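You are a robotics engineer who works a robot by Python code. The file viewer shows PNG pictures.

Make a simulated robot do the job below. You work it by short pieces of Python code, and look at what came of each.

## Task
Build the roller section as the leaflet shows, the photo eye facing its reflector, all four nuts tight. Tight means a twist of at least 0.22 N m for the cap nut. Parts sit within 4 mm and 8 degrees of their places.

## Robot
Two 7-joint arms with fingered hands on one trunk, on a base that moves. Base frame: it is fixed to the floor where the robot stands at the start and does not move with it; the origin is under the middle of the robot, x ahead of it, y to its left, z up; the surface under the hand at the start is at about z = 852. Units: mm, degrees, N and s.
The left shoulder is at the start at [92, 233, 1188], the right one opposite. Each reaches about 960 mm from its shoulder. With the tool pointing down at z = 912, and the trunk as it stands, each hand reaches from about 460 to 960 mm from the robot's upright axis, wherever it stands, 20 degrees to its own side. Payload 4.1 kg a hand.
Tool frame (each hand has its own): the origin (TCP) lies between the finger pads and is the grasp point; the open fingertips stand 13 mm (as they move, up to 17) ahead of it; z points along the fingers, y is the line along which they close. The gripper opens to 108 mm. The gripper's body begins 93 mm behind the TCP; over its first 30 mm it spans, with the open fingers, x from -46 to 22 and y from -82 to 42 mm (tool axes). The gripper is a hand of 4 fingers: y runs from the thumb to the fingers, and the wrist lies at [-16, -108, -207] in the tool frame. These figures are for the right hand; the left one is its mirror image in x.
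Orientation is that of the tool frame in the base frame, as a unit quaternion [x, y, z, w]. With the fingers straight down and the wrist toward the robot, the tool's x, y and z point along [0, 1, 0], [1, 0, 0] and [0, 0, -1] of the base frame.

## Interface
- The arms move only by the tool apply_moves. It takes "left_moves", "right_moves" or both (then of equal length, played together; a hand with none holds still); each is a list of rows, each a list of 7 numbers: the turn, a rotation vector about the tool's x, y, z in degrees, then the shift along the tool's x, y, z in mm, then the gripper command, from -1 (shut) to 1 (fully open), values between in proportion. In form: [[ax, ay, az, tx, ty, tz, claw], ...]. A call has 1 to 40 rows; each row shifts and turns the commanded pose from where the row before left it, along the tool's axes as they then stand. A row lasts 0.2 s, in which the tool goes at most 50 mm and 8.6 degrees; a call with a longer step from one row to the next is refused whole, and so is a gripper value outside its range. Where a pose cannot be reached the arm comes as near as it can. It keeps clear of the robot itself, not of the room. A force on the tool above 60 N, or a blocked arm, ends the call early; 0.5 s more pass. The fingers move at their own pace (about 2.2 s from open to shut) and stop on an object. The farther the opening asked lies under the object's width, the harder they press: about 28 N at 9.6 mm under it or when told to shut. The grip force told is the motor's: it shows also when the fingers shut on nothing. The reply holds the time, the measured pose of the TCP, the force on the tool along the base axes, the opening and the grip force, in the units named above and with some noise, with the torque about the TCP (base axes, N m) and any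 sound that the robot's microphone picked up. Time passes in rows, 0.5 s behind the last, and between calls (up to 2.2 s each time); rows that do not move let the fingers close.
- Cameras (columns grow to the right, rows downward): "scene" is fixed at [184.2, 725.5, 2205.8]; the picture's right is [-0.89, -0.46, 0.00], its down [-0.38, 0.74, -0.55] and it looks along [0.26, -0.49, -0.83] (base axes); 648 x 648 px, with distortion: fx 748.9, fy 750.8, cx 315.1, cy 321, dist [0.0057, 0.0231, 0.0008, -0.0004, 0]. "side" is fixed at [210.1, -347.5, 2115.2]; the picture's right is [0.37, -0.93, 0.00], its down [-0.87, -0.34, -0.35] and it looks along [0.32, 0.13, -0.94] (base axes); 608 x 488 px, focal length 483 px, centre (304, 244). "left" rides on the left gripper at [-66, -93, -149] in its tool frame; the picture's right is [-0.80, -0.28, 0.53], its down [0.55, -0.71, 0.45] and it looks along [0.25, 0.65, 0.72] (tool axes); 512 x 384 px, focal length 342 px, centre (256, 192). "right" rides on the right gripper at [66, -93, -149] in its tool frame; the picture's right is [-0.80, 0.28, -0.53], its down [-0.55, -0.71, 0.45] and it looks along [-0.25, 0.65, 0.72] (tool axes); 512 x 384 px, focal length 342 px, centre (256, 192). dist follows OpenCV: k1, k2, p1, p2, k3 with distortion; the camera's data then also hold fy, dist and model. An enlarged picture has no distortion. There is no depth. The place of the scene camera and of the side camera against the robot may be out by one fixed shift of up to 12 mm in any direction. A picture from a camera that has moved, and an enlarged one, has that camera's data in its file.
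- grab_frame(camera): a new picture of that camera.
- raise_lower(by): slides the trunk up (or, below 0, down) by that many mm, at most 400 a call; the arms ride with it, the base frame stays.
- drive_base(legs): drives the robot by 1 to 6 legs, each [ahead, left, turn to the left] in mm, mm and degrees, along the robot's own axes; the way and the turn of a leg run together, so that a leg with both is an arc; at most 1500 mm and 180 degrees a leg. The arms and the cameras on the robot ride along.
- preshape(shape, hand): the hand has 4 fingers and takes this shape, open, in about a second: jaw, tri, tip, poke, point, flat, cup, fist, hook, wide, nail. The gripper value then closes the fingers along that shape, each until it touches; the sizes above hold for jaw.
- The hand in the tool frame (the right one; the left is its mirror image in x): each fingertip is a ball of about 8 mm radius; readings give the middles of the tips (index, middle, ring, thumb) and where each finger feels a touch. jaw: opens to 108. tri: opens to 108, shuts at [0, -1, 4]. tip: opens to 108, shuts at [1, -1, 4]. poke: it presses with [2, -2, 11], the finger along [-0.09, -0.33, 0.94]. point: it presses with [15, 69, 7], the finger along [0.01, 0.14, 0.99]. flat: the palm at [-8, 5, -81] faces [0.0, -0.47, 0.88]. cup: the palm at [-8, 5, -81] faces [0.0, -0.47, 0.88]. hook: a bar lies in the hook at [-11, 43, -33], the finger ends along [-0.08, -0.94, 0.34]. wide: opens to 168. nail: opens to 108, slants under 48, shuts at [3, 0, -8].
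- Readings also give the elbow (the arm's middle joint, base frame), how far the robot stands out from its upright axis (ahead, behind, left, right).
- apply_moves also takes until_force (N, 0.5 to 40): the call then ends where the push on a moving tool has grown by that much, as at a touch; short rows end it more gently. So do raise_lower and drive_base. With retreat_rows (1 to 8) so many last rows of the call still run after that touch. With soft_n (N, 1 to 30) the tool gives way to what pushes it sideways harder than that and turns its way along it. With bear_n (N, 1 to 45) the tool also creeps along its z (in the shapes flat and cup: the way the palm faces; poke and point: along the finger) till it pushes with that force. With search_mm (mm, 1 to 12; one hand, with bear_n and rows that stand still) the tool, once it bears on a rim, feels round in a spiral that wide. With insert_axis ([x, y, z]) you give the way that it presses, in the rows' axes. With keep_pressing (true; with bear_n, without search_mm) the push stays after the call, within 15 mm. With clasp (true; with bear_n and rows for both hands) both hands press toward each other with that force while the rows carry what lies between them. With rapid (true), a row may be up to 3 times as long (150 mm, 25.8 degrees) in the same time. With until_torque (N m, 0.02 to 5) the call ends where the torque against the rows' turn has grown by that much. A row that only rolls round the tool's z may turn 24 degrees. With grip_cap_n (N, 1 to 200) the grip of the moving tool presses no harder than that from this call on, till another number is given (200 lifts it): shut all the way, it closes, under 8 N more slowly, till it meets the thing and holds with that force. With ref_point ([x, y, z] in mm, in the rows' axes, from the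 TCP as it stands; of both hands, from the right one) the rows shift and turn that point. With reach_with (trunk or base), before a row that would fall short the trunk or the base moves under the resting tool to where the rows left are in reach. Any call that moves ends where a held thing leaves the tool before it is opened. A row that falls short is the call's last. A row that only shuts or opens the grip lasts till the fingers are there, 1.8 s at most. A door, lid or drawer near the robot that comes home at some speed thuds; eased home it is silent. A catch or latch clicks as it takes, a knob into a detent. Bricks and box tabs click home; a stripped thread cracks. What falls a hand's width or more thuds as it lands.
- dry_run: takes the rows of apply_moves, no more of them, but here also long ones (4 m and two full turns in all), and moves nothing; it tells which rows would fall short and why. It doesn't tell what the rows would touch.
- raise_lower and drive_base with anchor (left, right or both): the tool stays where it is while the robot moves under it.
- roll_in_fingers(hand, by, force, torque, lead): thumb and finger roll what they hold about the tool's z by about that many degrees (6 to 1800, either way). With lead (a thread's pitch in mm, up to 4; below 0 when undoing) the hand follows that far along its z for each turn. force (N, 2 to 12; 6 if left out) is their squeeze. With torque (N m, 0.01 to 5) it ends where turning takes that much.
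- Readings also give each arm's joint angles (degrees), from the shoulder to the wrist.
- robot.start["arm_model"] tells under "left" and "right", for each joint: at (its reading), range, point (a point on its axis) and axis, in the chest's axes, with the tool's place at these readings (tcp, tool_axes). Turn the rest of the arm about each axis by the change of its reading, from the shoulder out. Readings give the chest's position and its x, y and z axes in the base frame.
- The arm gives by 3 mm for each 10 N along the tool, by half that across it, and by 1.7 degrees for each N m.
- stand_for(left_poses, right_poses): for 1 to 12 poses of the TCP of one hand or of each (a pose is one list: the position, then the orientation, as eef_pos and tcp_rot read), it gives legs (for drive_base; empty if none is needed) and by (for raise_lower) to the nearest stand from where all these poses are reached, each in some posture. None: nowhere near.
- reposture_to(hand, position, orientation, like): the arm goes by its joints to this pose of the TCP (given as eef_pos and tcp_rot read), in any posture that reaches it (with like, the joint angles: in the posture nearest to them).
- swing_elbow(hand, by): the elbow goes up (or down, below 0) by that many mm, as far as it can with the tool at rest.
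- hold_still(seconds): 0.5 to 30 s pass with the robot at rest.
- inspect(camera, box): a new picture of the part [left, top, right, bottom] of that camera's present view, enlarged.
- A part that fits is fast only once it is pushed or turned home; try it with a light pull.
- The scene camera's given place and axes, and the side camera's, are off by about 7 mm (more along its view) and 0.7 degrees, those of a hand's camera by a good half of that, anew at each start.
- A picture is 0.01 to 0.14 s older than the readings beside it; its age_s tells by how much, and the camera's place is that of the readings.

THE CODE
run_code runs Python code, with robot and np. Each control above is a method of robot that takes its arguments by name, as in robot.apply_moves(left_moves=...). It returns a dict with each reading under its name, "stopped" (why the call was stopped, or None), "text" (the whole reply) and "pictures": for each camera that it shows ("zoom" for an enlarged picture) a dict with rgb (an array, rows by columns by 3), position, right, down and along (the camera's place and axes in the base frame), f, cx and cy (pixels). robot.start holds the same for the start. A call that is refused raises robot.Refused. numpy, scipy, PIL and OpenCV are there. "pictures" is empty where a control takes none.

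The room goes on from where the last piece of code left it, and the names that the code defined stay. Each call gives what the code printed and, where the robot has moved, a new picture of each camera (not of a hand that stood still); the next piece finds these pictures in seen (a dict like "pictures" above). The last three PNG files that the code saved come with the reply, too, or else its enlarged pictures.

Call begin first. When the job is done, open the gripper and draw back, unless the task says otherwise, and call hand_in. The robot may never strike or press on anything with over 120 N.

Request:
begin()

```text
The code runs in /workdir/runs/start0.
time: 0.0
left_eef_pos: [663.1, 122.9, 1201.8]
left_tcp_rot: [0.706, 0.708, -0.001, 0.0]
left_wrist_force: [0.3, -1.1, 0.0]
left_ft_torque: [0.01, -0.05, 0.01]
left_finger_gap: 107.7
left_grip_force: 0.0
left_shape: jaw
left_fingertips: [[-9.0, 61.4, 4.8], [9.6, 60.9, 4.3], [27.2, 62.2, 0.4], [6.4, -61.1, 2.8]]
left_joint angles: [88.0, 51.6, -50.3, 109.7, 69.4, -100.2, 70.9]
left_elbow: [421.2, 417.9, 1255.3]
right_eef_pos: [498.6, -422.7, 1127.3]
right_tcp_rot: [0.707, 0.707, 0.001, 0.0]
right_wrist_force: [-0.4, 0.7, 0.4]
right_ft_torque: [-0.01, -0.01, -0.03]
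right_finger_gap: 107.7
right_grip_force: 0.0
right_shape: jaw
right_fingertips: [[9.7, 60.5, 3.9], [-9.8, 62.3, 3.7], [-27.6, 62.2, 0.2], [-7.0, -61.6, 2.5]]
right_joint angles: [8.1, 143.4, -14.3, 133.3, 101.6, -24.1, 46.5]
right_elbow: [69.9, -473.6, 1473.7]
trunk travel left (down, up): [-675.0, 265.0]
robot x, y, heading: [-2.2, 2.2, -0.1]
stands out: [745.0, 289.0, 491.0, 554.0]
chest position: [4.0, -0.8, 1168.1]
chest axes: [[1.0, 0.0, -0.0034], [0.0, 1.0, 0.0008], [0.0034, -0.0008, 1.0]]
at 0 s; pictures: scene, right, left, side
```

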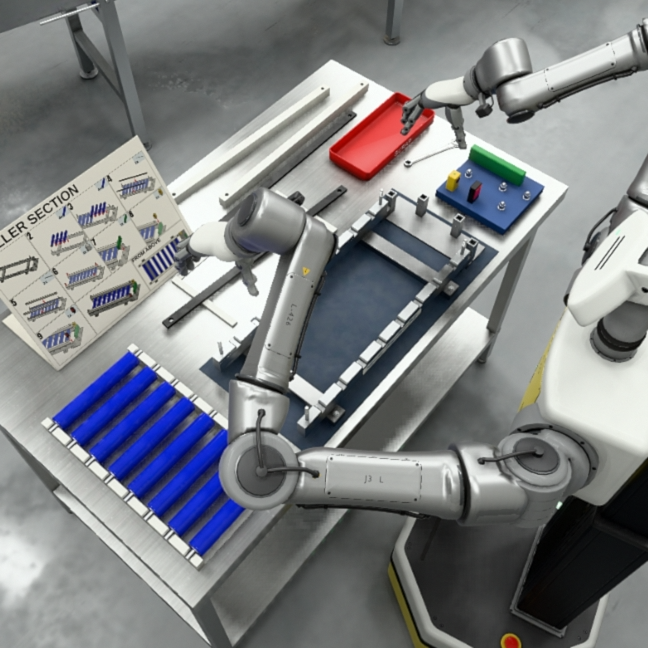

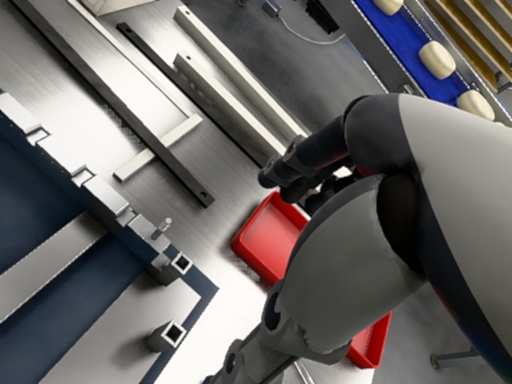

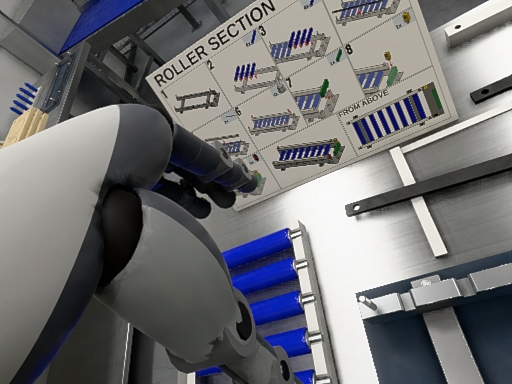

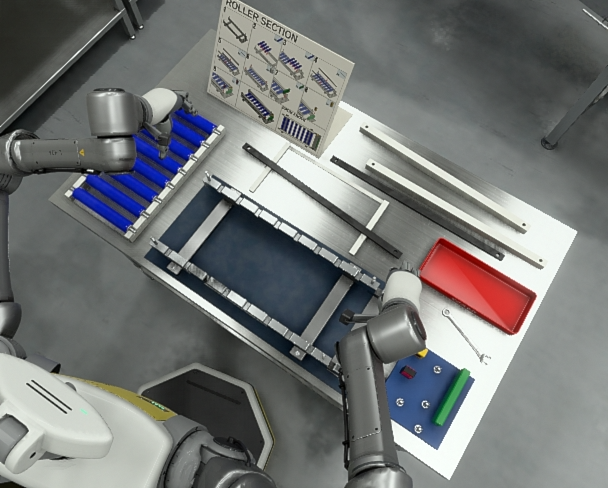

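```python
import time
print(robot.start.keys())
print(robot.start['arm_model'])
r=robot.inspect(camera='left', box=[140,0,460,240])
r=robot.inspect(camera='side', box=[200,0,360,160])
r=robot.inspect(camera='scene', box=[0,130,240,370])
print(r.keys())
```

```text
dict_keys(['stopped', 'text', 'time', 'left_eef_pos', 'left_tcp_rot', 'left_wrist_force', 'left_ft_torque', 'left_finger_gap', 'left_grip_force', 'left_shape', 'left_fingertips', 'left_joint angles', 'left_elbow', 'right_eef_pos', 'right_tcp_rot', 'right_wrist_force', 'right_ft_torque', 'right_finger_gap', 'right_grip_force', 'right_shape', 'right_fingertips', 'right_joint angles', 'right_elbow', 'trunk travel left (down, up)', 'robot x, y, heading', 'stands out', 'chest position', 'chest axes', 'pictures', 'arm_model'])
{'left': {'at': [87.99, 51.59, -50.32, 109.74, 69.35, -100.2, 70.85], 'range': [[-66.0, 170.0], [-23.0, 147.0], [-147.0, 147.0], [2.0, 144.0], [-164.0, 164.0], [-115.0, 115.0], [-172.0, 172.0]], 'point': [[66.0, 166.6, 0.4], [87.7, 234.0, 20.5], [182.3, 297.0, 36.7], [417.6, 419.0, 87.7], [462.8, 328.7, 131.9], [545.5, 141.6, 245.0], [578.8, 141.6, 201.3]], 'axis': [[0.001, -0.9556, -0.2948], [0.0317, -0.2946, 0.9551], [-0.8241, -0.5484, -0.1418], [0.3367, -0.273, -0.9012], [-0.1503, 0.9292, -0.3377], [-0.7511, -0.3295, -0.5721], [-0.6061, 0.0005, 0.7954]], 'slides': [False, False, False, False, False, False, False], 'tcp': [654.9, 125.2, 38.6], 'tool_axes': [[-0.001, 1.0, -0.0013], [1.0, 0.001, 0.0054], [0.0054, -0.0013, -1.0]]}, 'right': {'at': [8.13, 143.45, -14.26, 133.34, 101.6, -24.11, 46.46], 'range': [[-66.0, 170.0], [-23.0, 147.0], [-147.0, 147.0], [2.0, 144.0], [-164.0, 164.0], [-115.0, 115.0], [-172.0, 172.0]], 'point': [[66.0, -164.7, 0.7], [69.1, -238.3, 0.9], [59.2, -306.8, 92.6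], [67.2, -471.7, 306.1], [168.7, -457.6, 265.5], [380.8, -436.1, 169.6], [414.2, -436.2, 125.9]], 'axis': [[-0.001, -0.9551, 0.2963], [-0.9895, -0.0419, -0.1384], [-0.0864, -0.5967, 0.7978], [0.1313, 0.787, 0.6028], [0.7775, 0.2955, -0.5551], [0.576, -0.6888, 0.4402], [0.6067, -0.0007, -0.795]], 'slides': [False, False, False, False, False, False, False], 'tcp': [490.3, -420.1, -36.7], 'tool_axes': [[0.0004, 1.0, -0.0006], [1.0, -0.0004, 0.0061], [0.0061, -0.0006, -1.0]]}}
dict_keys(['stopped', 'text', '2.71 times; it has an f, cx and cy of its own', 'pictures'])
at 0 s; pictures: 002_zoom.png, 003_zoom.png, 004_zoom.png
```

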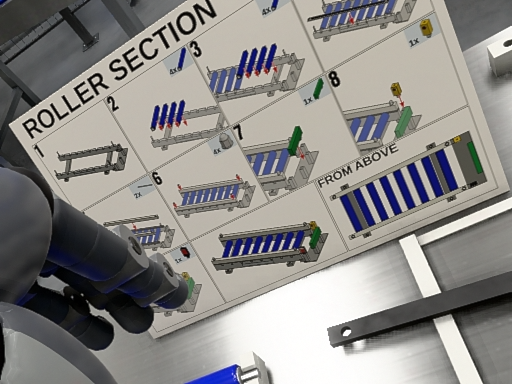

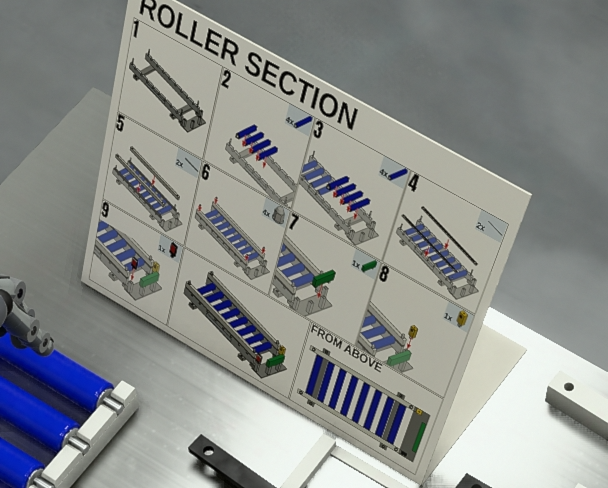

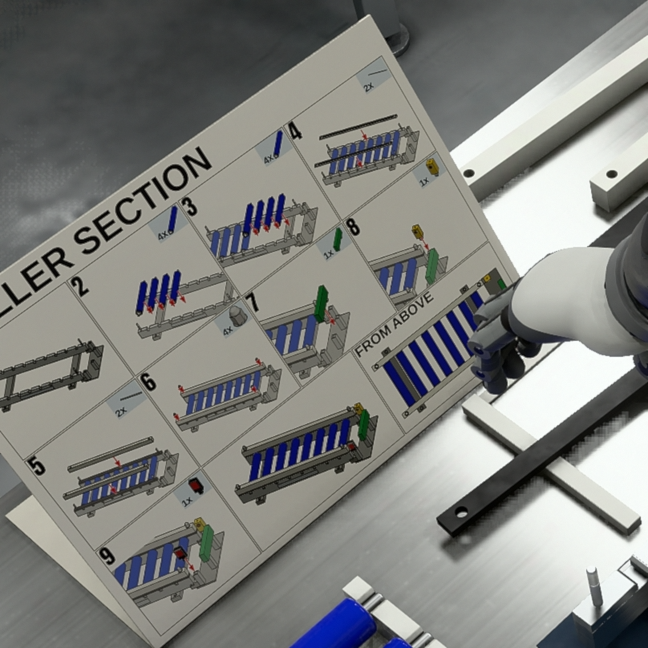

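```python
from PIL import Image
import cv2
from scipy.spatial.transform import Rotation as Rot
np.set_printoptions(precision=2, suppress=True, linewidth=150)
def zoom(cam, box):
    return robot.inspect(camera=cam, box=[int(b) for b in box])['pictures']['zoom']
def save(img,name):
    if isinstance(img,dict): img=img['rgb']
    Image.fromarray(np.asarray(img).astype(np.uint8)).save(name)
def mosaic(cam, box, nx, ny):
    l,t,r,b=box
    w=(r-l)/nx; h=(b-t)/ny
    rows=[]
    for j in range(ny):
        rows.append(np.hstack([zoom(cam,[l+i*w,t+j*h,l+(i+1)*w,t+(j+1)*h])['rgb'] for i in range(nx)]))
    return np.vstack(rows)
z=zoom('side',[200,0,300,80]); print({k:(v if k!='rgb' else v.shape) for k,v in z.items()})
save(mosaic('side',[200,0,400,160],2,2),'a.png')
save(mosaic('left',[200,0,456,192],3,3),'b.png')
save(mosaic('scene',[0,140,216,356],2,2),'c.png')
```

```text
{'position': array([ 210.1, -347.5, 2115.2]), 'right': array([ 0.37, -0.93,  0.  ]), 'down': array([-0.87, -0.34, -0.35]), 'along': array([ 0.32,  0.13, -0.94]), 'f': 2939.2, 'cx': 632.3, 'cy': 1483.5, 'age_s': 0.103, 'rgb': (488, 608, 3)}
at 0 s; pictures: a.png, b.png, c.png
```

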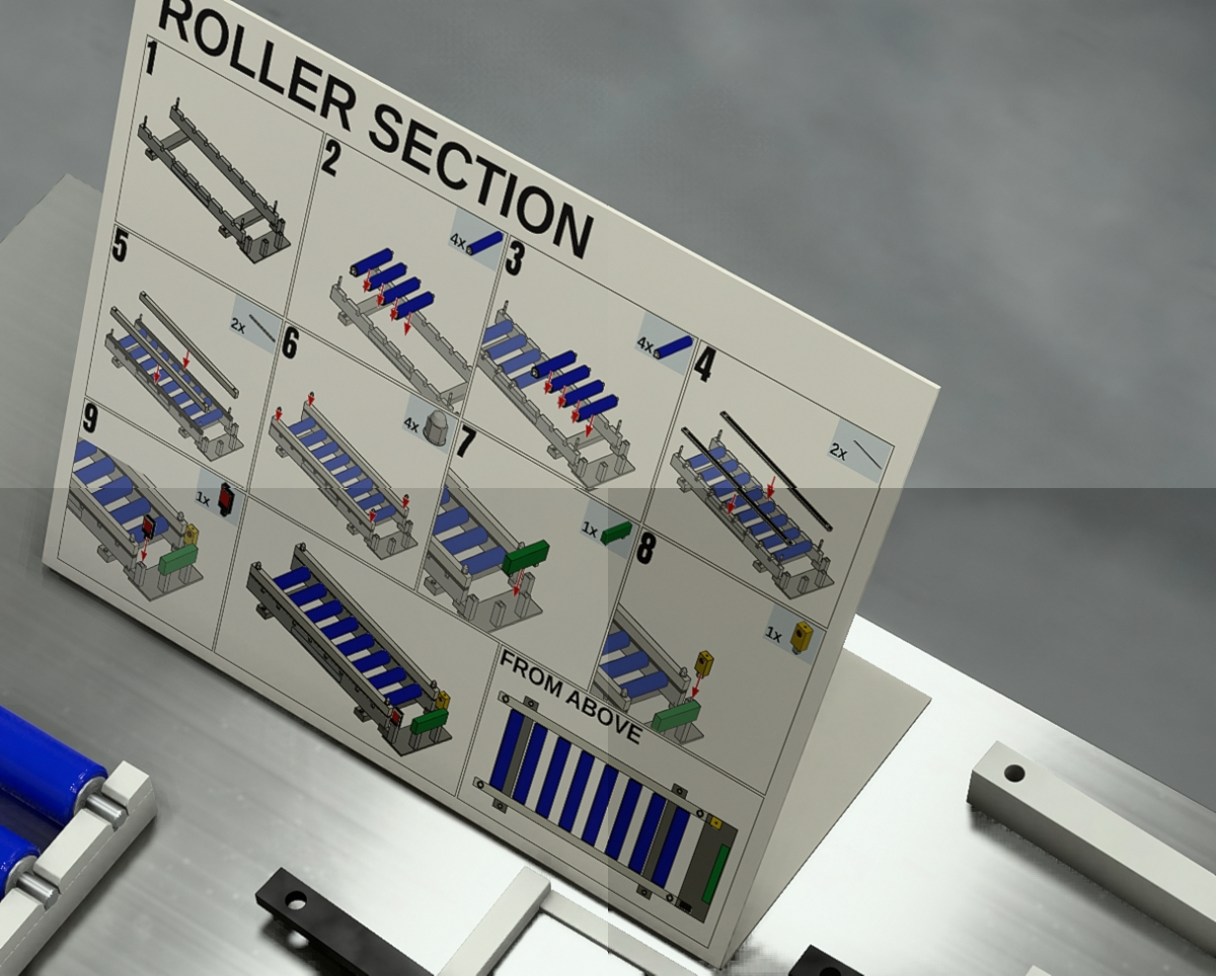

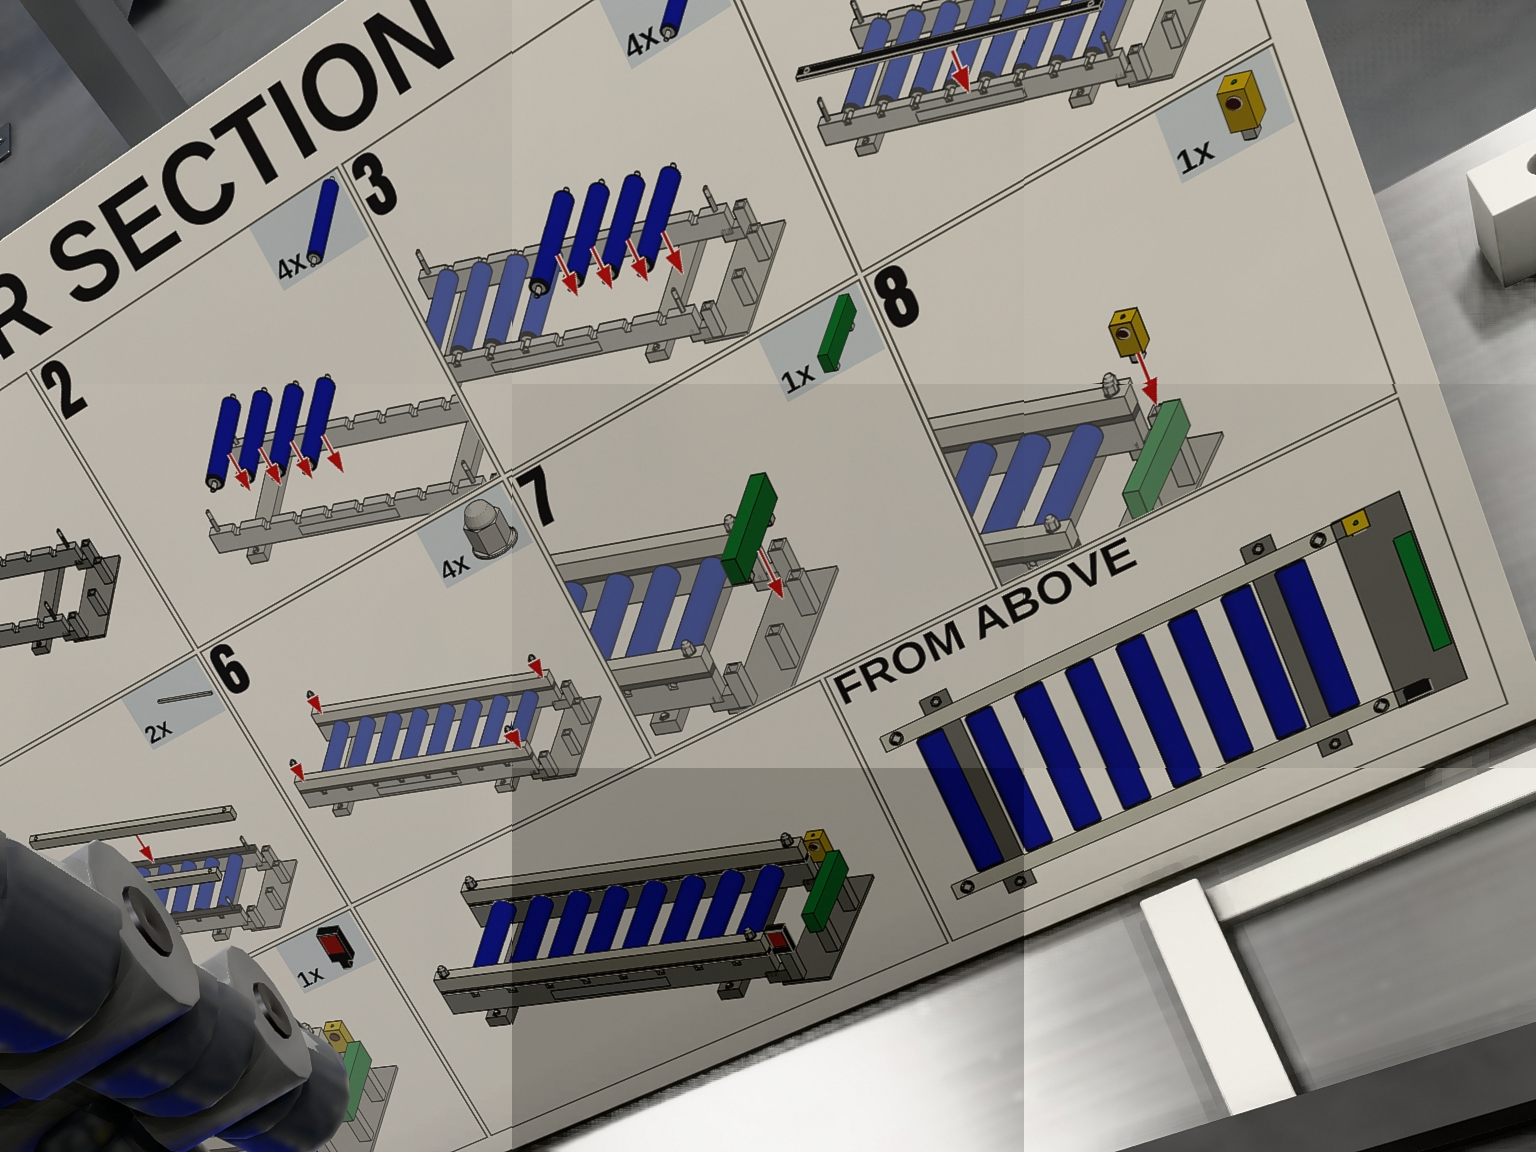

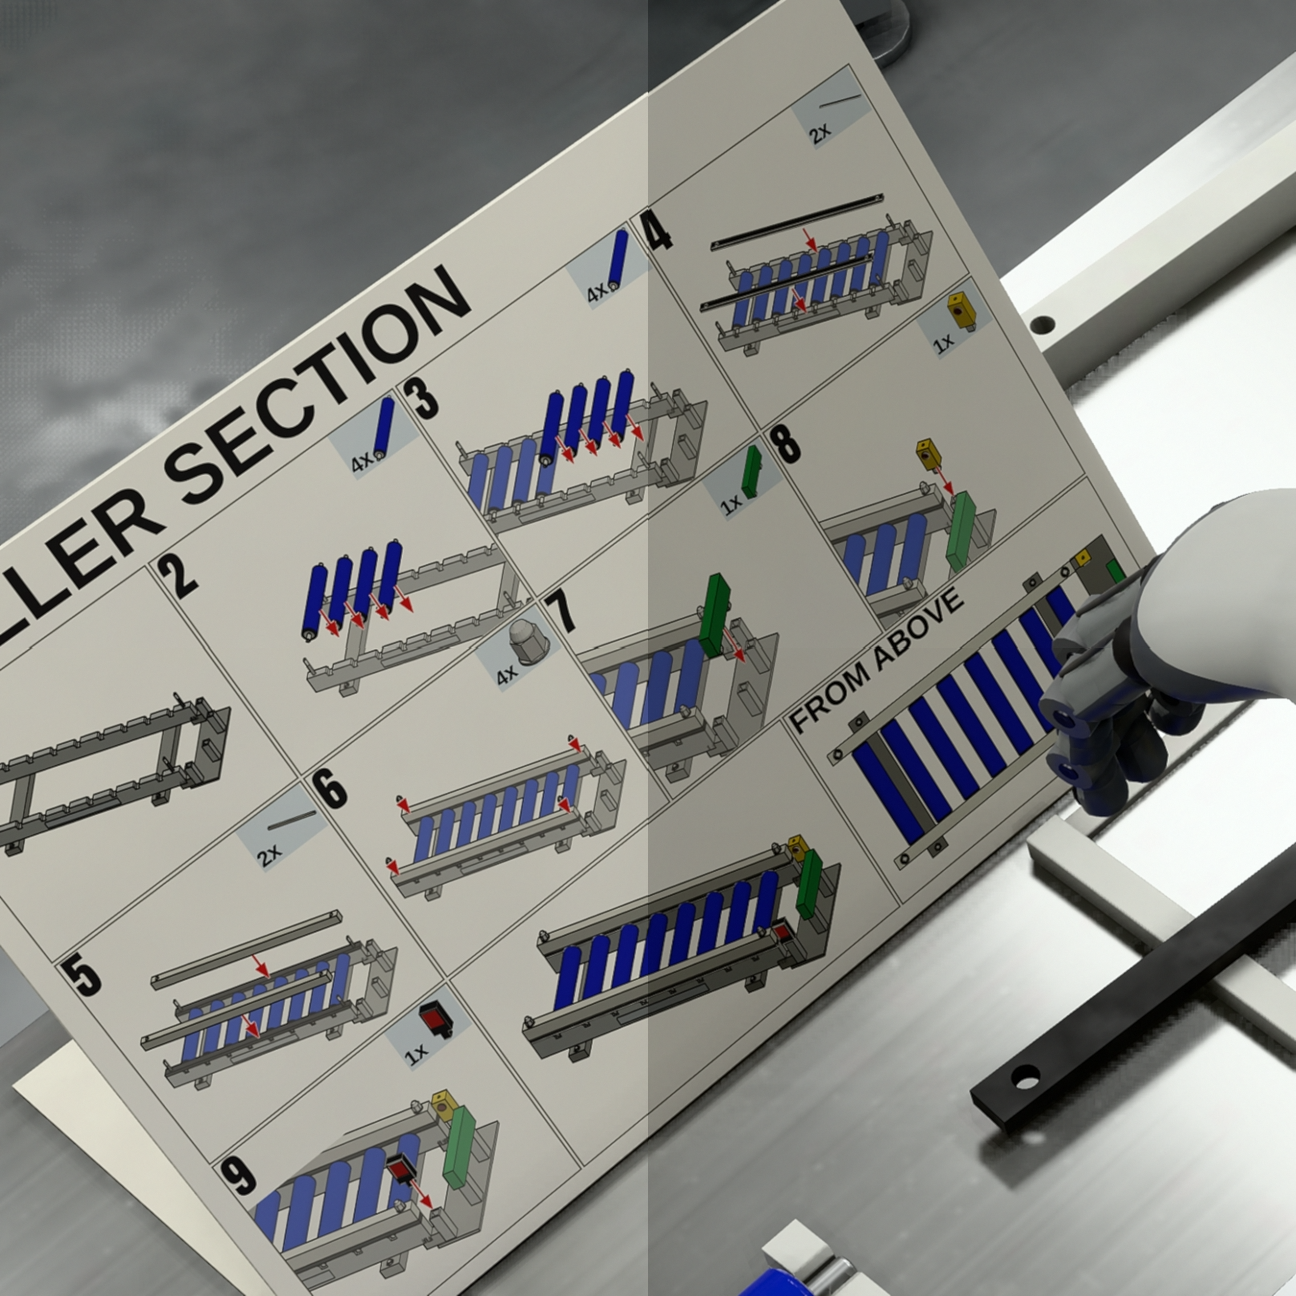

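```python
save(mosaic('side',[130,110,580,470],3,3),'a.png')
save(mosaic('scene',[300,50,580,330],2,2),'b.png')
save(mosaic('scene',[30,250,380,600],2,2),'c.png')
```

```text
at 0 s; pictures: a.png, b.png, c.png
```

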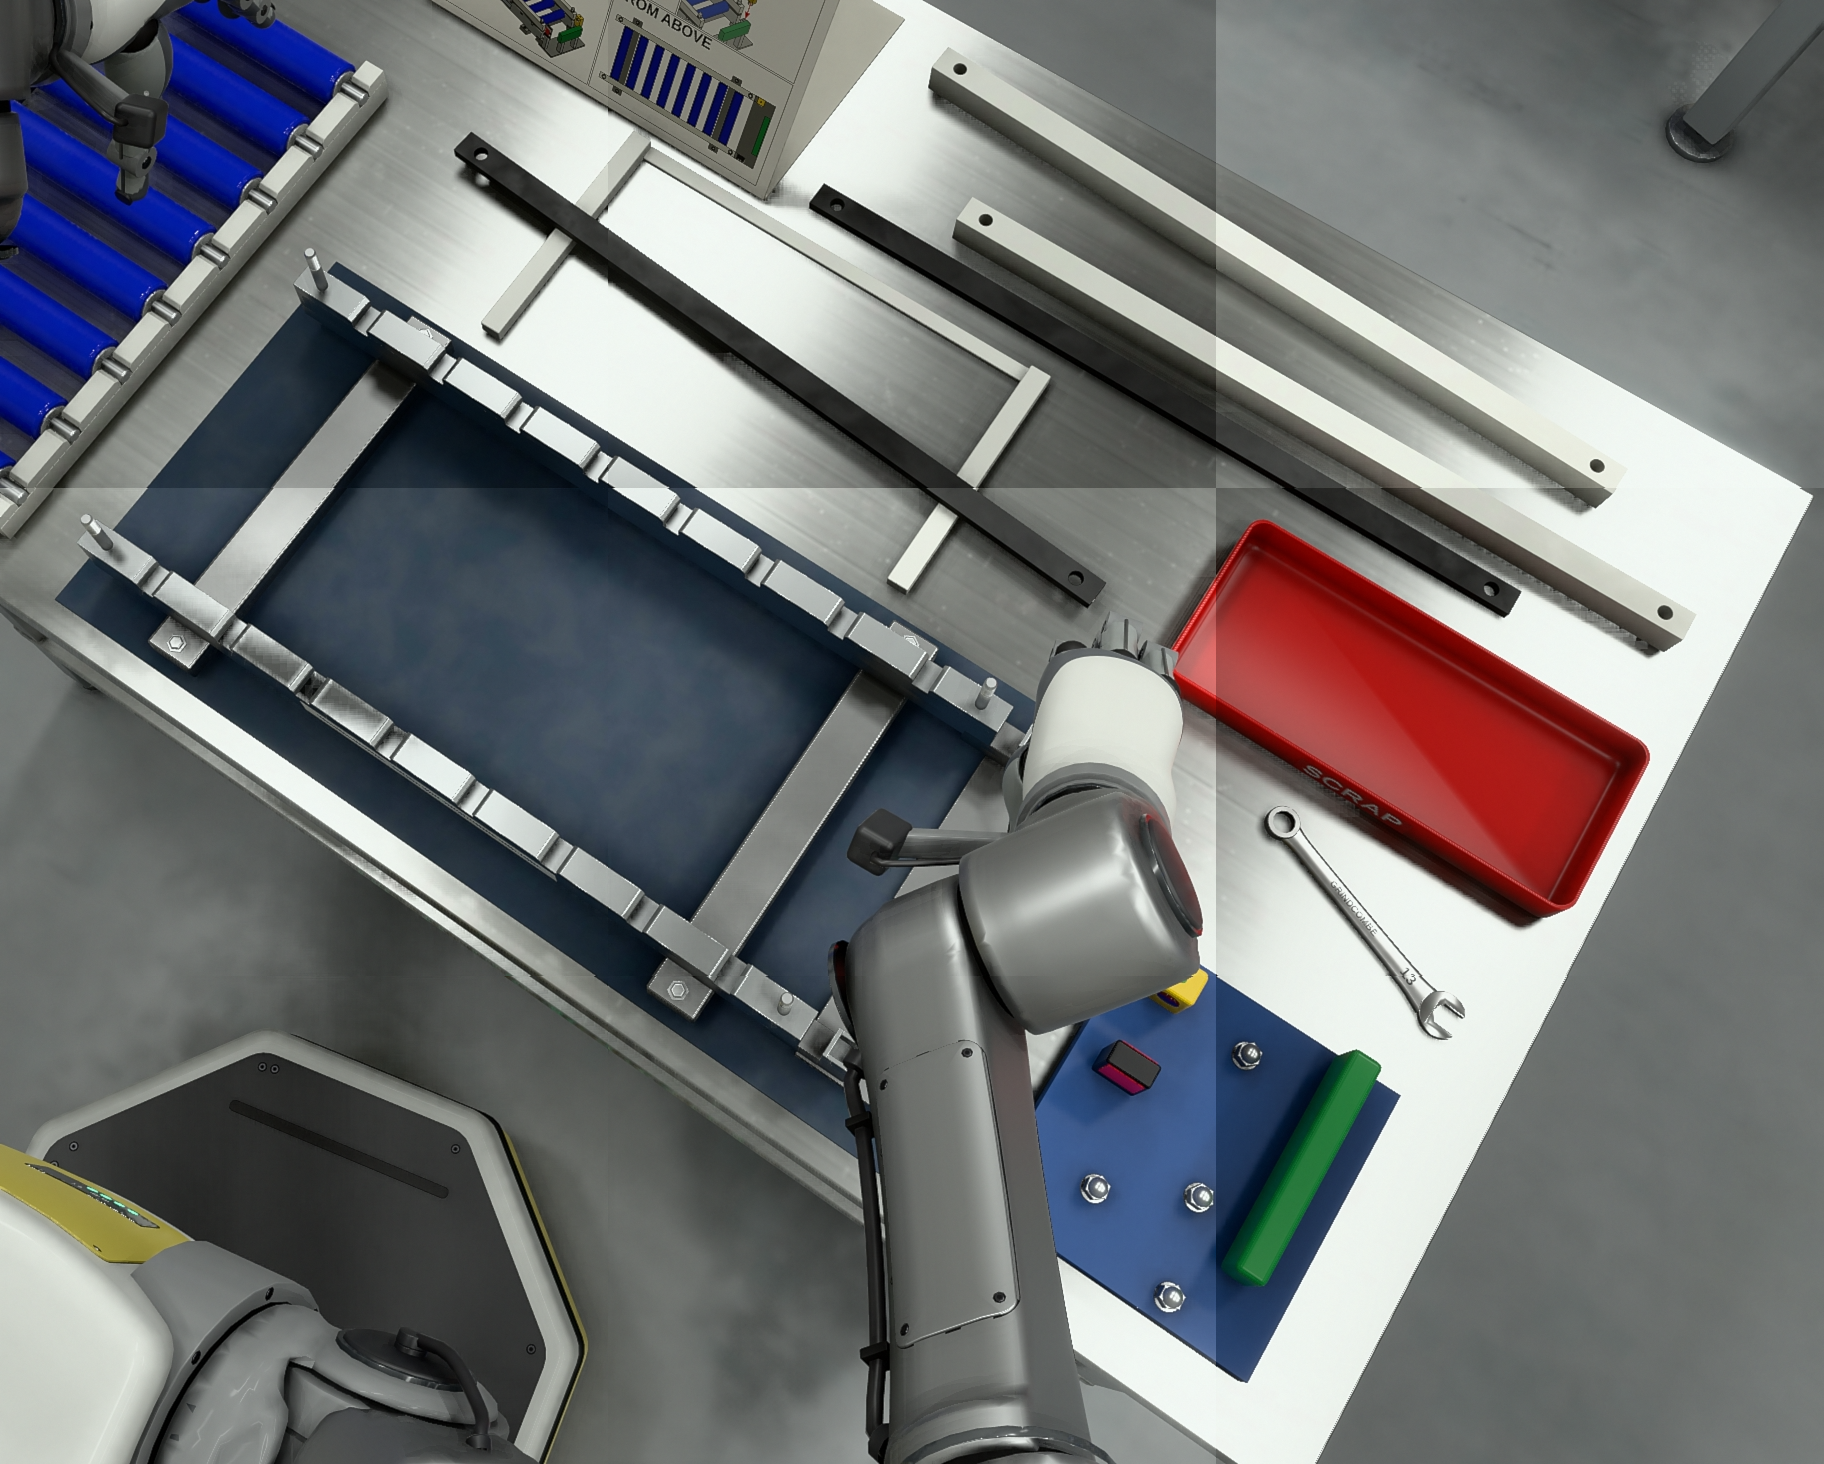

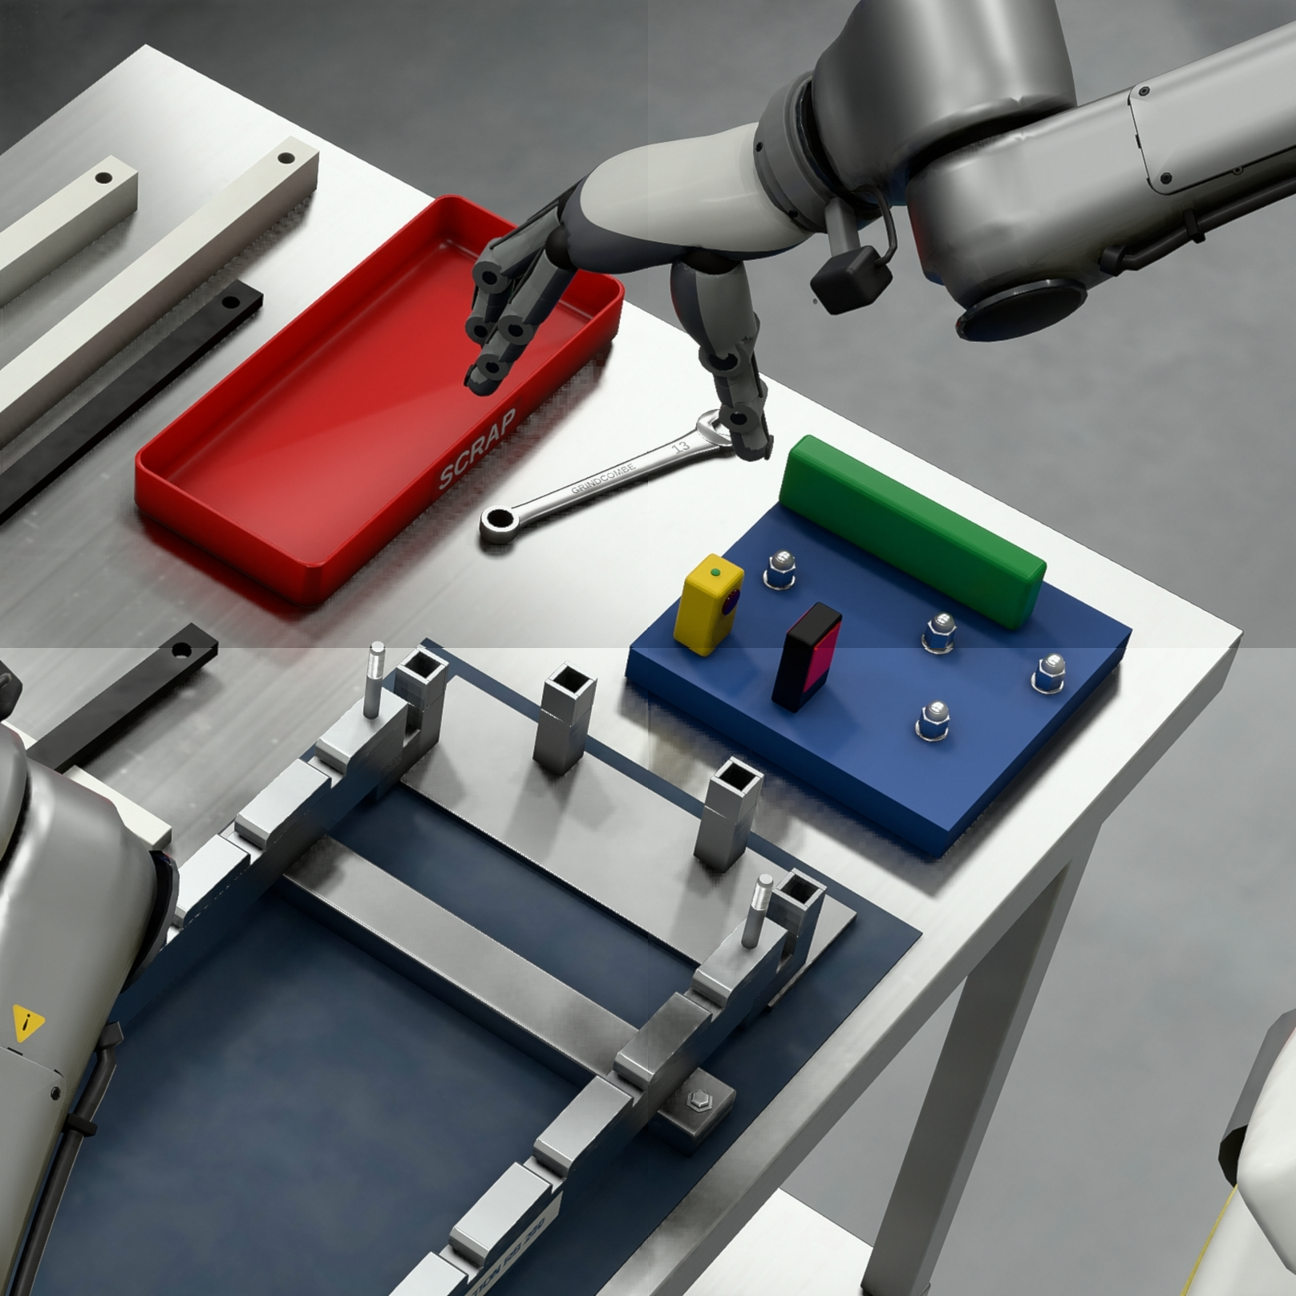

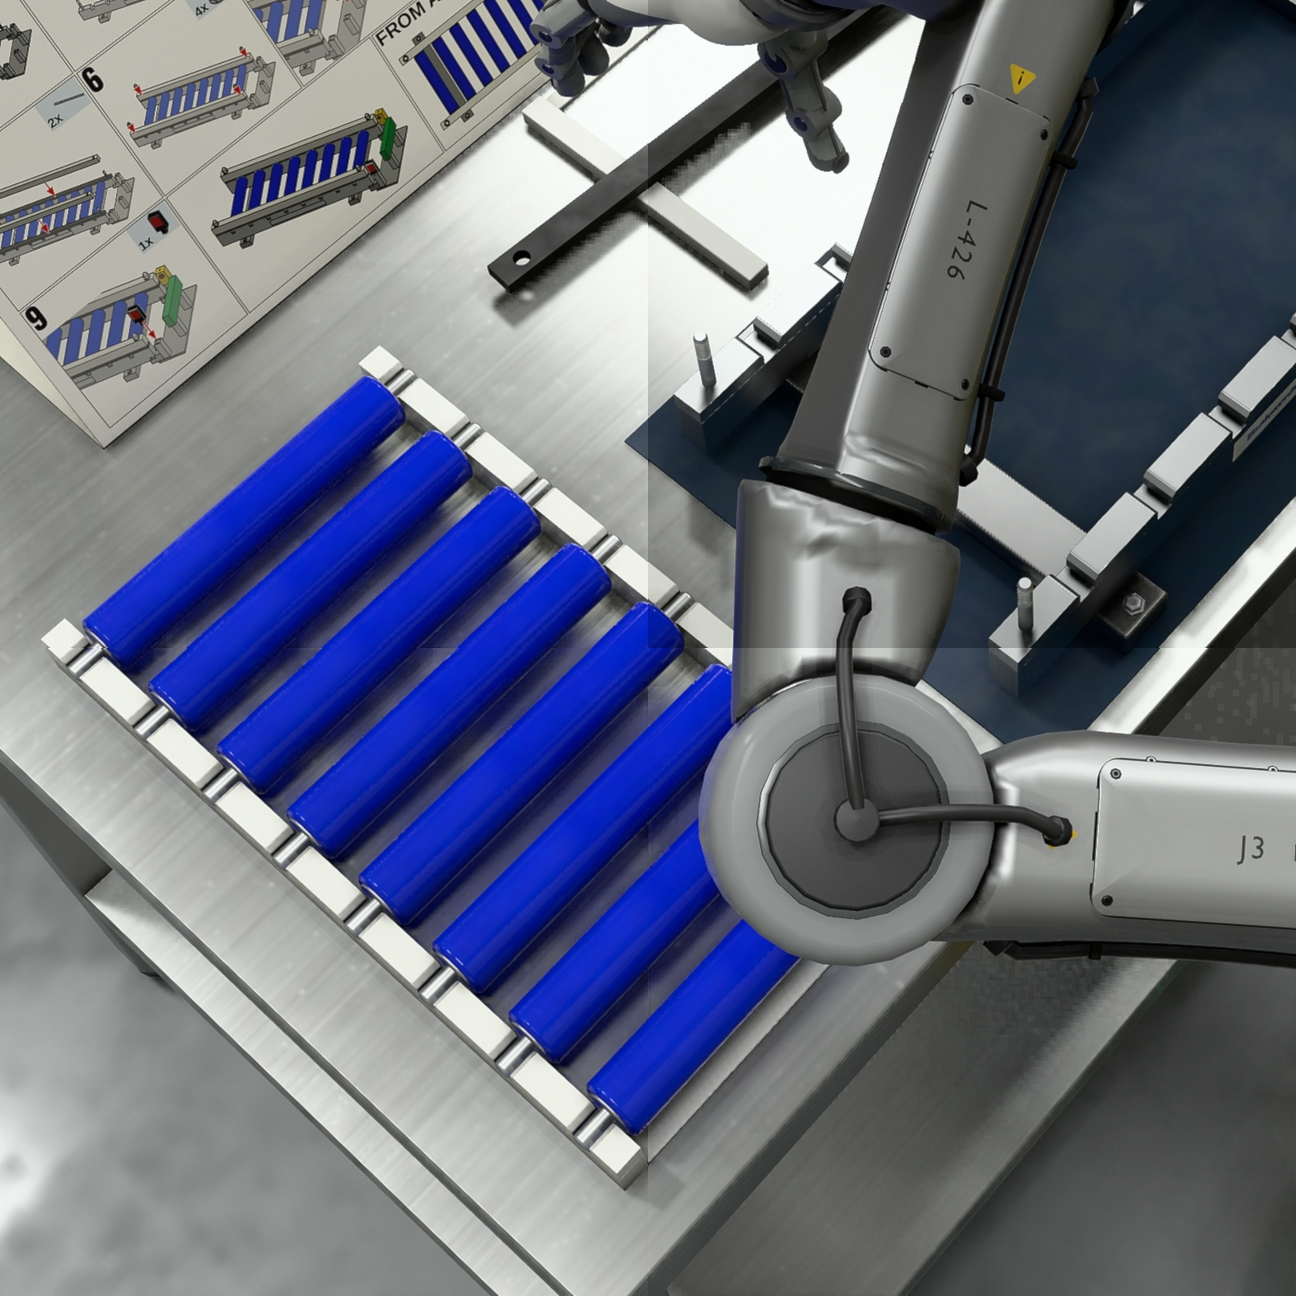

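```python
np.set_printoptions(precision=4, suppress=True, linewidth=150)
for k,p in robot.start['pictures'].items():
    print(k,{a:b for a,b in p.items() if a!='rgb'})
np.set_printoptions(precision=2, suppress=True, linewidth=150)
def camR(p):
    R=np.array([p['right'],p['down'],p['along']],float).T
    U,S,Vt=np.linalg.svd(R); return U@Vt
def proj(p,X):
    X=np.asarray(X,float); c=(X-np.asarray(p['position']))@camR(p)
    x=c[...,0]/c[...,2]; y=c[...,1]/c[...,2]
    if 'dist' in p and p['dist'] is not None:
        k1,k2,p1,p2,k3=p['dist']; r2=x*x+y*y; d=1+k1*r2+k2*r2**2+k3*r2**3
        x,y=x*d+2*p1*x*y+p2*(r2+2*x*x), y*d+p1*(r2+2*y*y)+2*p2*x*y
    return np.stack([p['f']*x+p['cx'],p.get('fy',p['f'])*y+p['cy']],-1)
def ray(p,uv):
    x=(uv[0]-p['cx'])/p['f']; y=(uv[1]-p['cy'])/p.get('fy',p['f'])
    if 'dist' in p and p['dist'] is not None:
        x,y=cv2.undistortPoints(np.array([[[x,y]]],float),np.eye(3),np.array(p['dist'],float))[0,0]
    d=camR(p)@np.array([x,y,1.]); return np.asarray(p['position'],float),d/np.linalg.norm(d)
def onz(p,uv,z):
    o,d=ray(p,uv); return o+d*(z-o[2])/d[2]
def tri(obs):
    A=np.zeros((3,3)); b=np.zeros(3); rs=[ray(p,uv) for p,uv in obs]
    for o,d in rs:
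        M=np.eye(3)-np.outer(d,d); A+=M; b+=M@o
    X=np.linalg.solve(A,b)
    return X,[round(float(np.linalg.norm(np.cross(X-o,d))),2) for o,d in rs]
def zbox(cam,box):
    return zoom(cam,box)
def ortho(ps,z,xr,yr,res=1.0,grid=50):
    # picture: up = +x, left = +y
    xs=np.arange(xr[1],xr[0],-res); ys=np.arange(yr[1],yr[0],-res)
    X,Y=np.meshgrid(xs,ys,indexing='ij'); P=np.stack([X,Y,np.full_like(X,z)],-1)
    out=np.zeros(X.shape+(3,),np.uint8)
    for p in ps:
        uv=proj(p,P).astype(np.float32); H,W=p['rgb'].shape[:2]
        m=(uv[...,0]>=0)&(uv[...,0]<=W)&(uv[...,1]>=0)&(uv[...,1]<=H)
        im=cv2.remap(p['rgb'],uv[...,0]-0.5,uv[...,1]-0.5,cv2.INTER_LINEAR,borderMode=cv2.BORDER_REPLICATE)
        out[m]=im[m]
    if grid:
        o2=out.copy()
        for x in np.arange(np.ceil(xr[0]/grid)*grid,xr[1],grid):
            r=int(round((xr[1]-x)/res)); cv2.line(o2,(0,r),(out.shape[1],r),(255,128,0),1); cv2.putText(out,str(int(x)),(2,r-2),0,0.4,(255,0,0),1);cv2.putText(o2,str(int(x)),(2,r-2),0,0.4,(255,0,0),1)
        for y in np.arange(np.ceil(yr[0]/grid)*grid,yr[1],grid):
            c=int(round((yr[1]-y)/res)); cv2.line(o2,(c,0),(c,out.shape[0]),(255,128,0),1); cv2.putText(out,str(int(y)),(c+2,12),0,0.4,(255,0,0),1);cv2.putText(o2,str(int(y)),(c+2,12),0,0.4,(255,0,0),1)
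        out=cv2.addWeighted(out,0.6,o2,0.4,0)
    return out
def tiles(cam,box,nx,ny):
    l,t,r,b=box; w=(r-l)/nx; h=(b-t)/ny
    return [zoom(cam,[l+i*w,t+j*h,l+(i+1)*w,t+(j+1)*h]) for j in range(ny) for i in range(nx)]
side0=tiles('side',[0,0,608,488],4,4)
scene0=tiles('scene',[0,0,648,648],4,4)
save(ortho(side0,852,(250,1050),(-750,750),1.0),'a.png')
save(ortho(scene0,852,(250,1050),(-750,750),1.0),'b.png')
```

```text
scene {'position': array([ 184.2,  725.5, 2205.8]), 'right': array([-0.8872, -0.4613,  0.    ]), 'down': array([-0.3842,  0.739 , -0.5535]), 'along': array([ 0.2553, -0.491 , -0.8329]), 'f': 748.9, 'cx': 315.1, 'cy': 321.0, 'fy': 750.8, 'dist': array([ 0.0057,  0.0231,  0.0008, -0.0004,  0.    ]), 'model': 'radial', 'age_s': 0.099}
right {'position': array([ 404.3, -356.7, 1276.4]), 'right': array([ 0.2833, -0.7981,  0.5318]), 'down': array([-0.7053, -0.5491, -0.4484]), 'along': array([ 0.6498, -0.248 , -0.7184]), 'f': 341.9, 'cx': 256.0, 'cy': 192.0, 'age_s': 0.088}
left {'position': array([ 571.3,   57.4, 1349.7]), 'right': array([-0.2834, -0.7971, -0.533 ]), 'down': array([-0.7069,  0.5494, -0.4456]), 'along': array([ 0.648 ,  0.2505, -0.7192]), 'f': 341.9, 'cx': 256.0, 'cy': 192.0, 'age_s': 0.083}
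side {'position': array([ 210.1, -347.5, 2115.2]), 'right': array([ 0.3651, -0.931 ,  0.    ]), 'down': array([-0.8729, -0.3424, -0.3475]), 'along': array([ 0.3235,  0.1269, -0.9377]), 'f': 483.4, 'cx': 304.0, 'cy': 244.0, 'age_s': 0.103}
at 0 s; pictures: a.png, b.png
```

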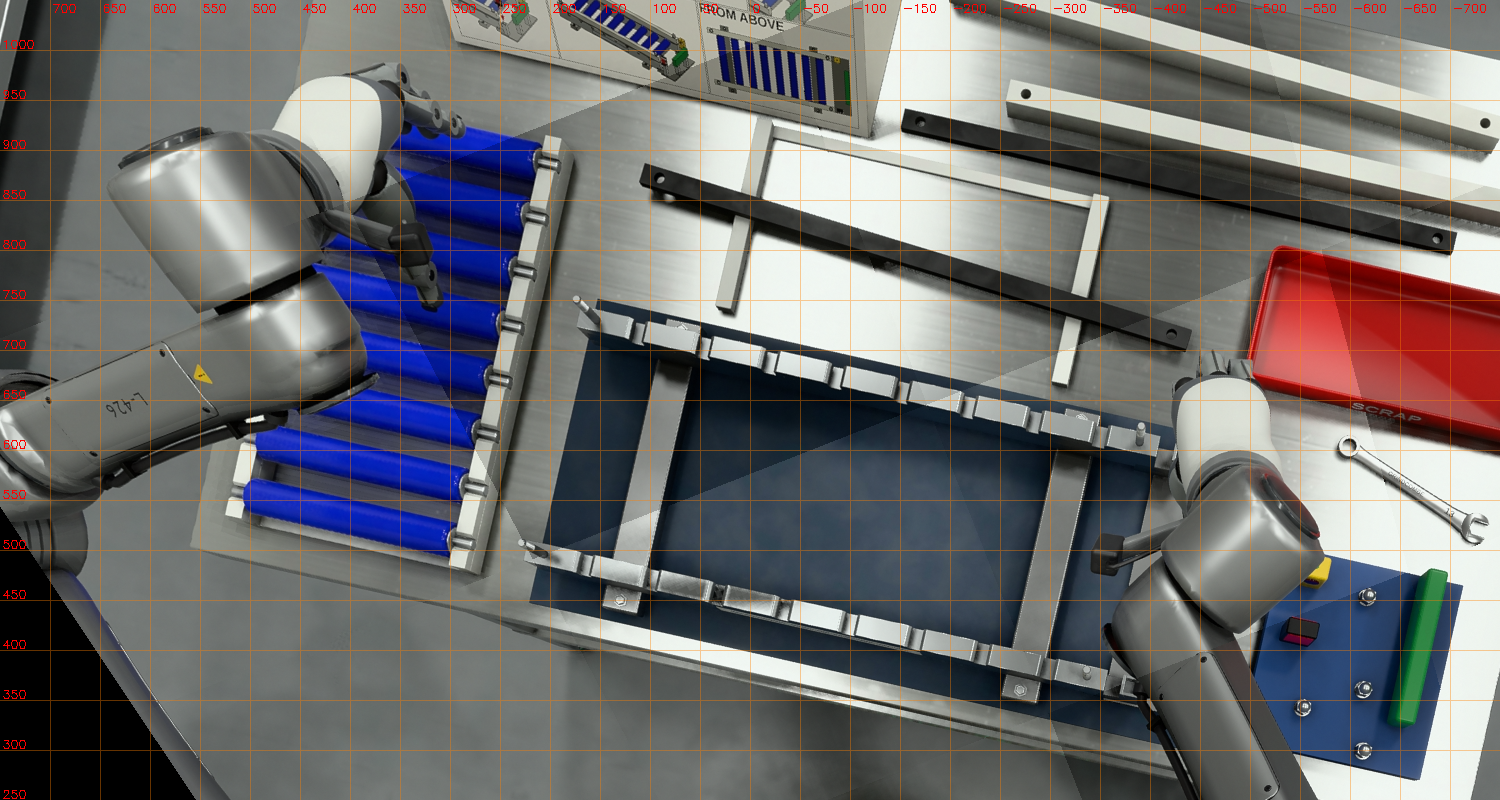

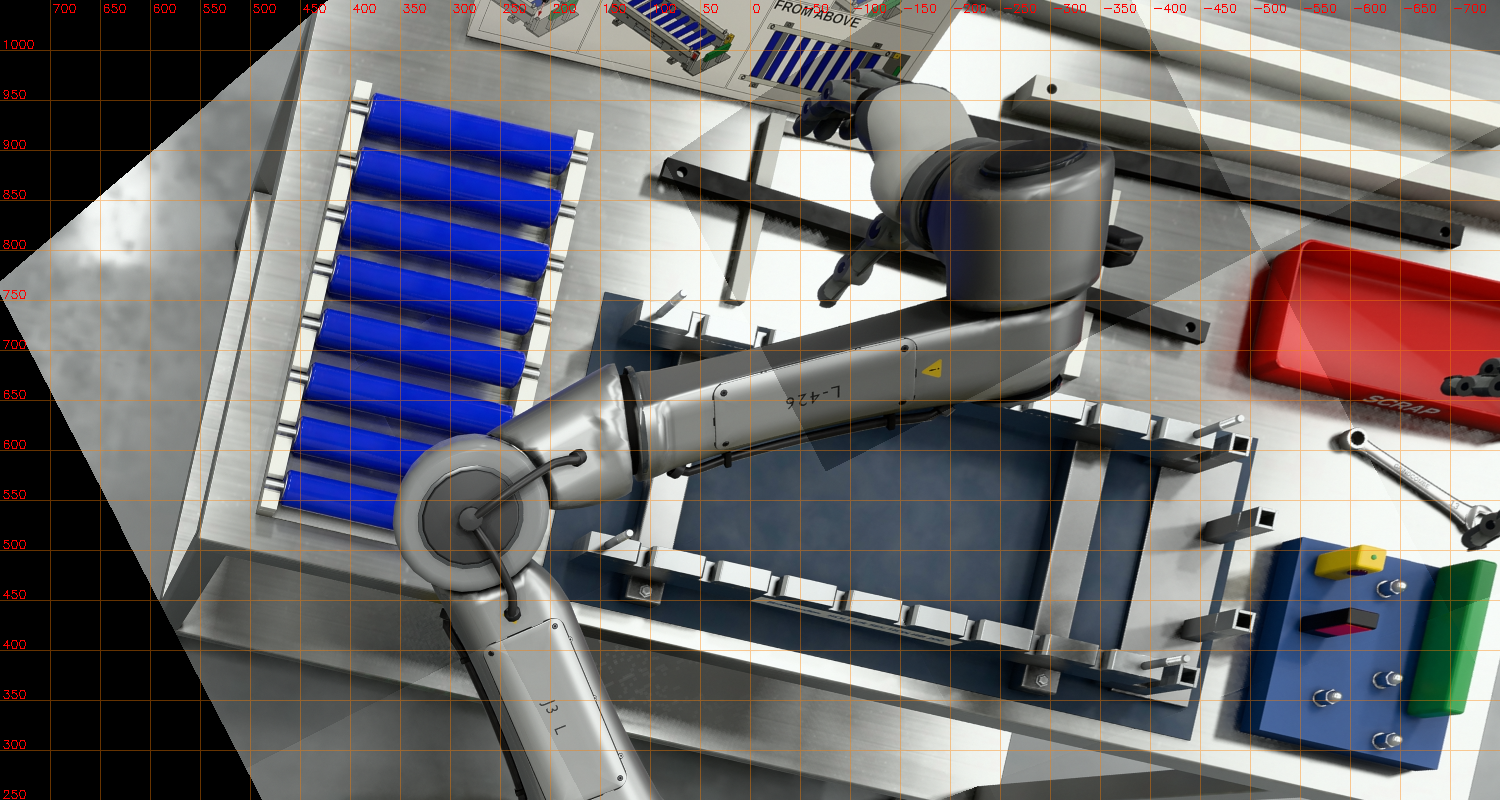

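```python
S=dict(robot.start)
CL={'left':1.0,'right':1.0}
TH=np.radians(-11.8)
RT=np.array([[np.cos(TH),-np.sin(TH),0],[np.sin(TH),np.cos(TH),0],[0,0,1]])
def T2B(p): return np.asarray(p,float)@RT.T
def B2T(p): return np.asarray(p,float)@RT
def upd(r):
    global S
    S.update({k:v for k,v in r.items() if k!='pictures'}); S['pictures']=r.get('pictures',{})
    return r
def pose(h):
    return np.array(S[h+'_eef_pos'],float),Rot.from_quat(S[h+'_tcp_rot']).as_matrix()
def Rdown(psi,pitch=0,roll=0):
    # psi: heading of tool y in the base frame; pitch about tool x, roll about tool y
    a=np.radians(psi); R=np.array([[-np.sin(a),np.cos(a),0],[np.cos(a),np.sin(a),0],[0,0,-1]]).T
    return R@Rot.from_euler('XY',[pitch,roll],degrees=True).as_matrix()
def rows_to(p0,R0,p1,R1,claw,step=40,astep=7,n=None):
    d=np.asarray(p1,float)-p0; rv=Rot.from_matrix(R0.T@R1).as_rotvec()
    if n is None: n=int(max(1,np.ceil(np.linalg.norm(d)/step),np.ceil(np.degrees(np.linalg.norm(rv))/astep)))
    rows=[];R=R0.copy();dR=Rot.from_rotvec(rv/n).as_matrix()
    for i in range(n):
        rows.append([*map(float,np.degrees(rv/n)),*map(float,R.T@d/n),float(claw)]); R=R@dR
    return rows
ps=[]
for i in range(6):
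    r=upd(robot.hold_still(seconds=0.5))
    print(r['left_eef_pos'],r['left_tcp_rot'],r['right_eef_pos'],r['right_tcp_rot'],r['robot x, y, heading'],r['left_wrist_force'])
print(r['text'])
for i in range(3):
    p=robot.grab_frame(camera='left')['pictures']['left']; print(p['position'],['%.4f'%a for a in p['along']])
```

```text
[663.5, 122.5, 1202.6] [0.707, 0.708, -0.001, -0.002] [498.7, -423.2, 1127.1] [0.707, 0.707, 0.001, -0.001] [-2.2, 2.2, -0.1] [-0.5, 0.1, 0.0]
[663.5, 122.6, 1202.7] [0.707, 0.708, 0.0, -0.001] [498.6, -423.1, 1127.1] [0.707, 0.707, 0.001, -0.001] [-2.2, 2.2, -0.1] [-0.3, 0.3, -0.1]
[663.5, 122.7, 1202.7] [0.706, 0.708, 0.0, -0.001] [498.6, -423.1, 1127.2] [0.707, 0.707, 0.001, -0.001] [-2.2, 2.2, -0.1] [0.2, 1.1, -0.2]
[663.5, 122.7, 1202.7] [0.706, 0.708, 0.0, -0.001] [498.6, -423.1, 1127.2] [0.707, 0.707, 0.001, -0.001] [-2.2, 2.2, -0.1] [-0.7, 0.5, 0.3]
[663.5, 122.7, 1202.7] [0.706, 0.708, 0.0, -0.001] [498.6, -423.1, 1127.2] [0.707, 0.707, 0.001, -0.001] [-2.2, 2.2, -0.1] [-0.5, 0.0, 0.4]
[663.5, 122.7, 1202.7] [0.706, 0.708, 0.0, -0.001] [498.6, -423.1, 1127.2] [0.707, 0.707, 0.001, -0.001] [-2.2, 2.2, -0.1] [-0.2, -0.3, -0.2]
time: 3.1
left_eef_pos: [663.5, 122.7, 1202.7]
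left_tcp_rot: [0.706, 0.708, 0.0, -0.001]
left_wrist_force: [-0.2, -0.3, -0.2]
left_mean force: [-0.1, 0.01, 0.07]
left_ft_torque: [-0.04, 0.01, 0.0]
left_finger_gap: 107.7
left_grip_force: 0.1
left_shape: jaw
left_fingertips: [[-9.0, 61.4, 4.8], [9.6, 60.9, 4.3], [27.2, 62.2, 0.4], [6.4, -61.1, 2.8]]
left_joint angles: [88.1, 51.5, -50.4, 109.7, 69.4, -100.3, 70.9]
left_elbow: [421.3, 416.2, 1257.0]
right_eef_pos: [498.6, -423.1, 1127.2]
right_tcp_rot: [0.707, 0.707, 0.001, -0.001]
right_wrist_force: [-0.3, 0.2, 1.0]
right_mean force: [-0.25, 0.05, 0.24]
right_ft_torque: [0.0, 0.01, 0.02]
right_finger_gap: 107.7
right_grip_force: 0.2
right_shape: jaw
right_fingertips: [[9.7, 60.5, 3.9], [-9.8, 62.3, 3.7], [-27.6, 62.2, 0.2], [-7.0, -61.6, 2.5]]
right_joint angles: [8.1, 143.3, -14.2, 133.2, 101.8, -24.3, 46.3]
right_elbow: [71.8, -473.8, 1469.7]
trunk travel left (down, up): [-675.0, 265.0]
robot x, y, heading: [-2.2, 2.2, -0.1]
stands out: [745.0, 289.0, 491.0, 554.0]
chest position: [4.0, -0.8, 1168.1]
chest axes: [[1.0, 0.0, -0.0034], [0.0, 1.0, 0.0008], [0.0034, -0.0008, 1.0]]
[ 569.4   56.5 1351.5] ['0.6493', '0.2510', '-0.7180']
[ 569.4   56.5 1351.5] ['0.6493', '0.2510', '-0.7180']
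[ 569.4   56.5 1351.5] ['0.6493', '0.2510', '-0.7180']
at 3 s; pictures: scene, side
```

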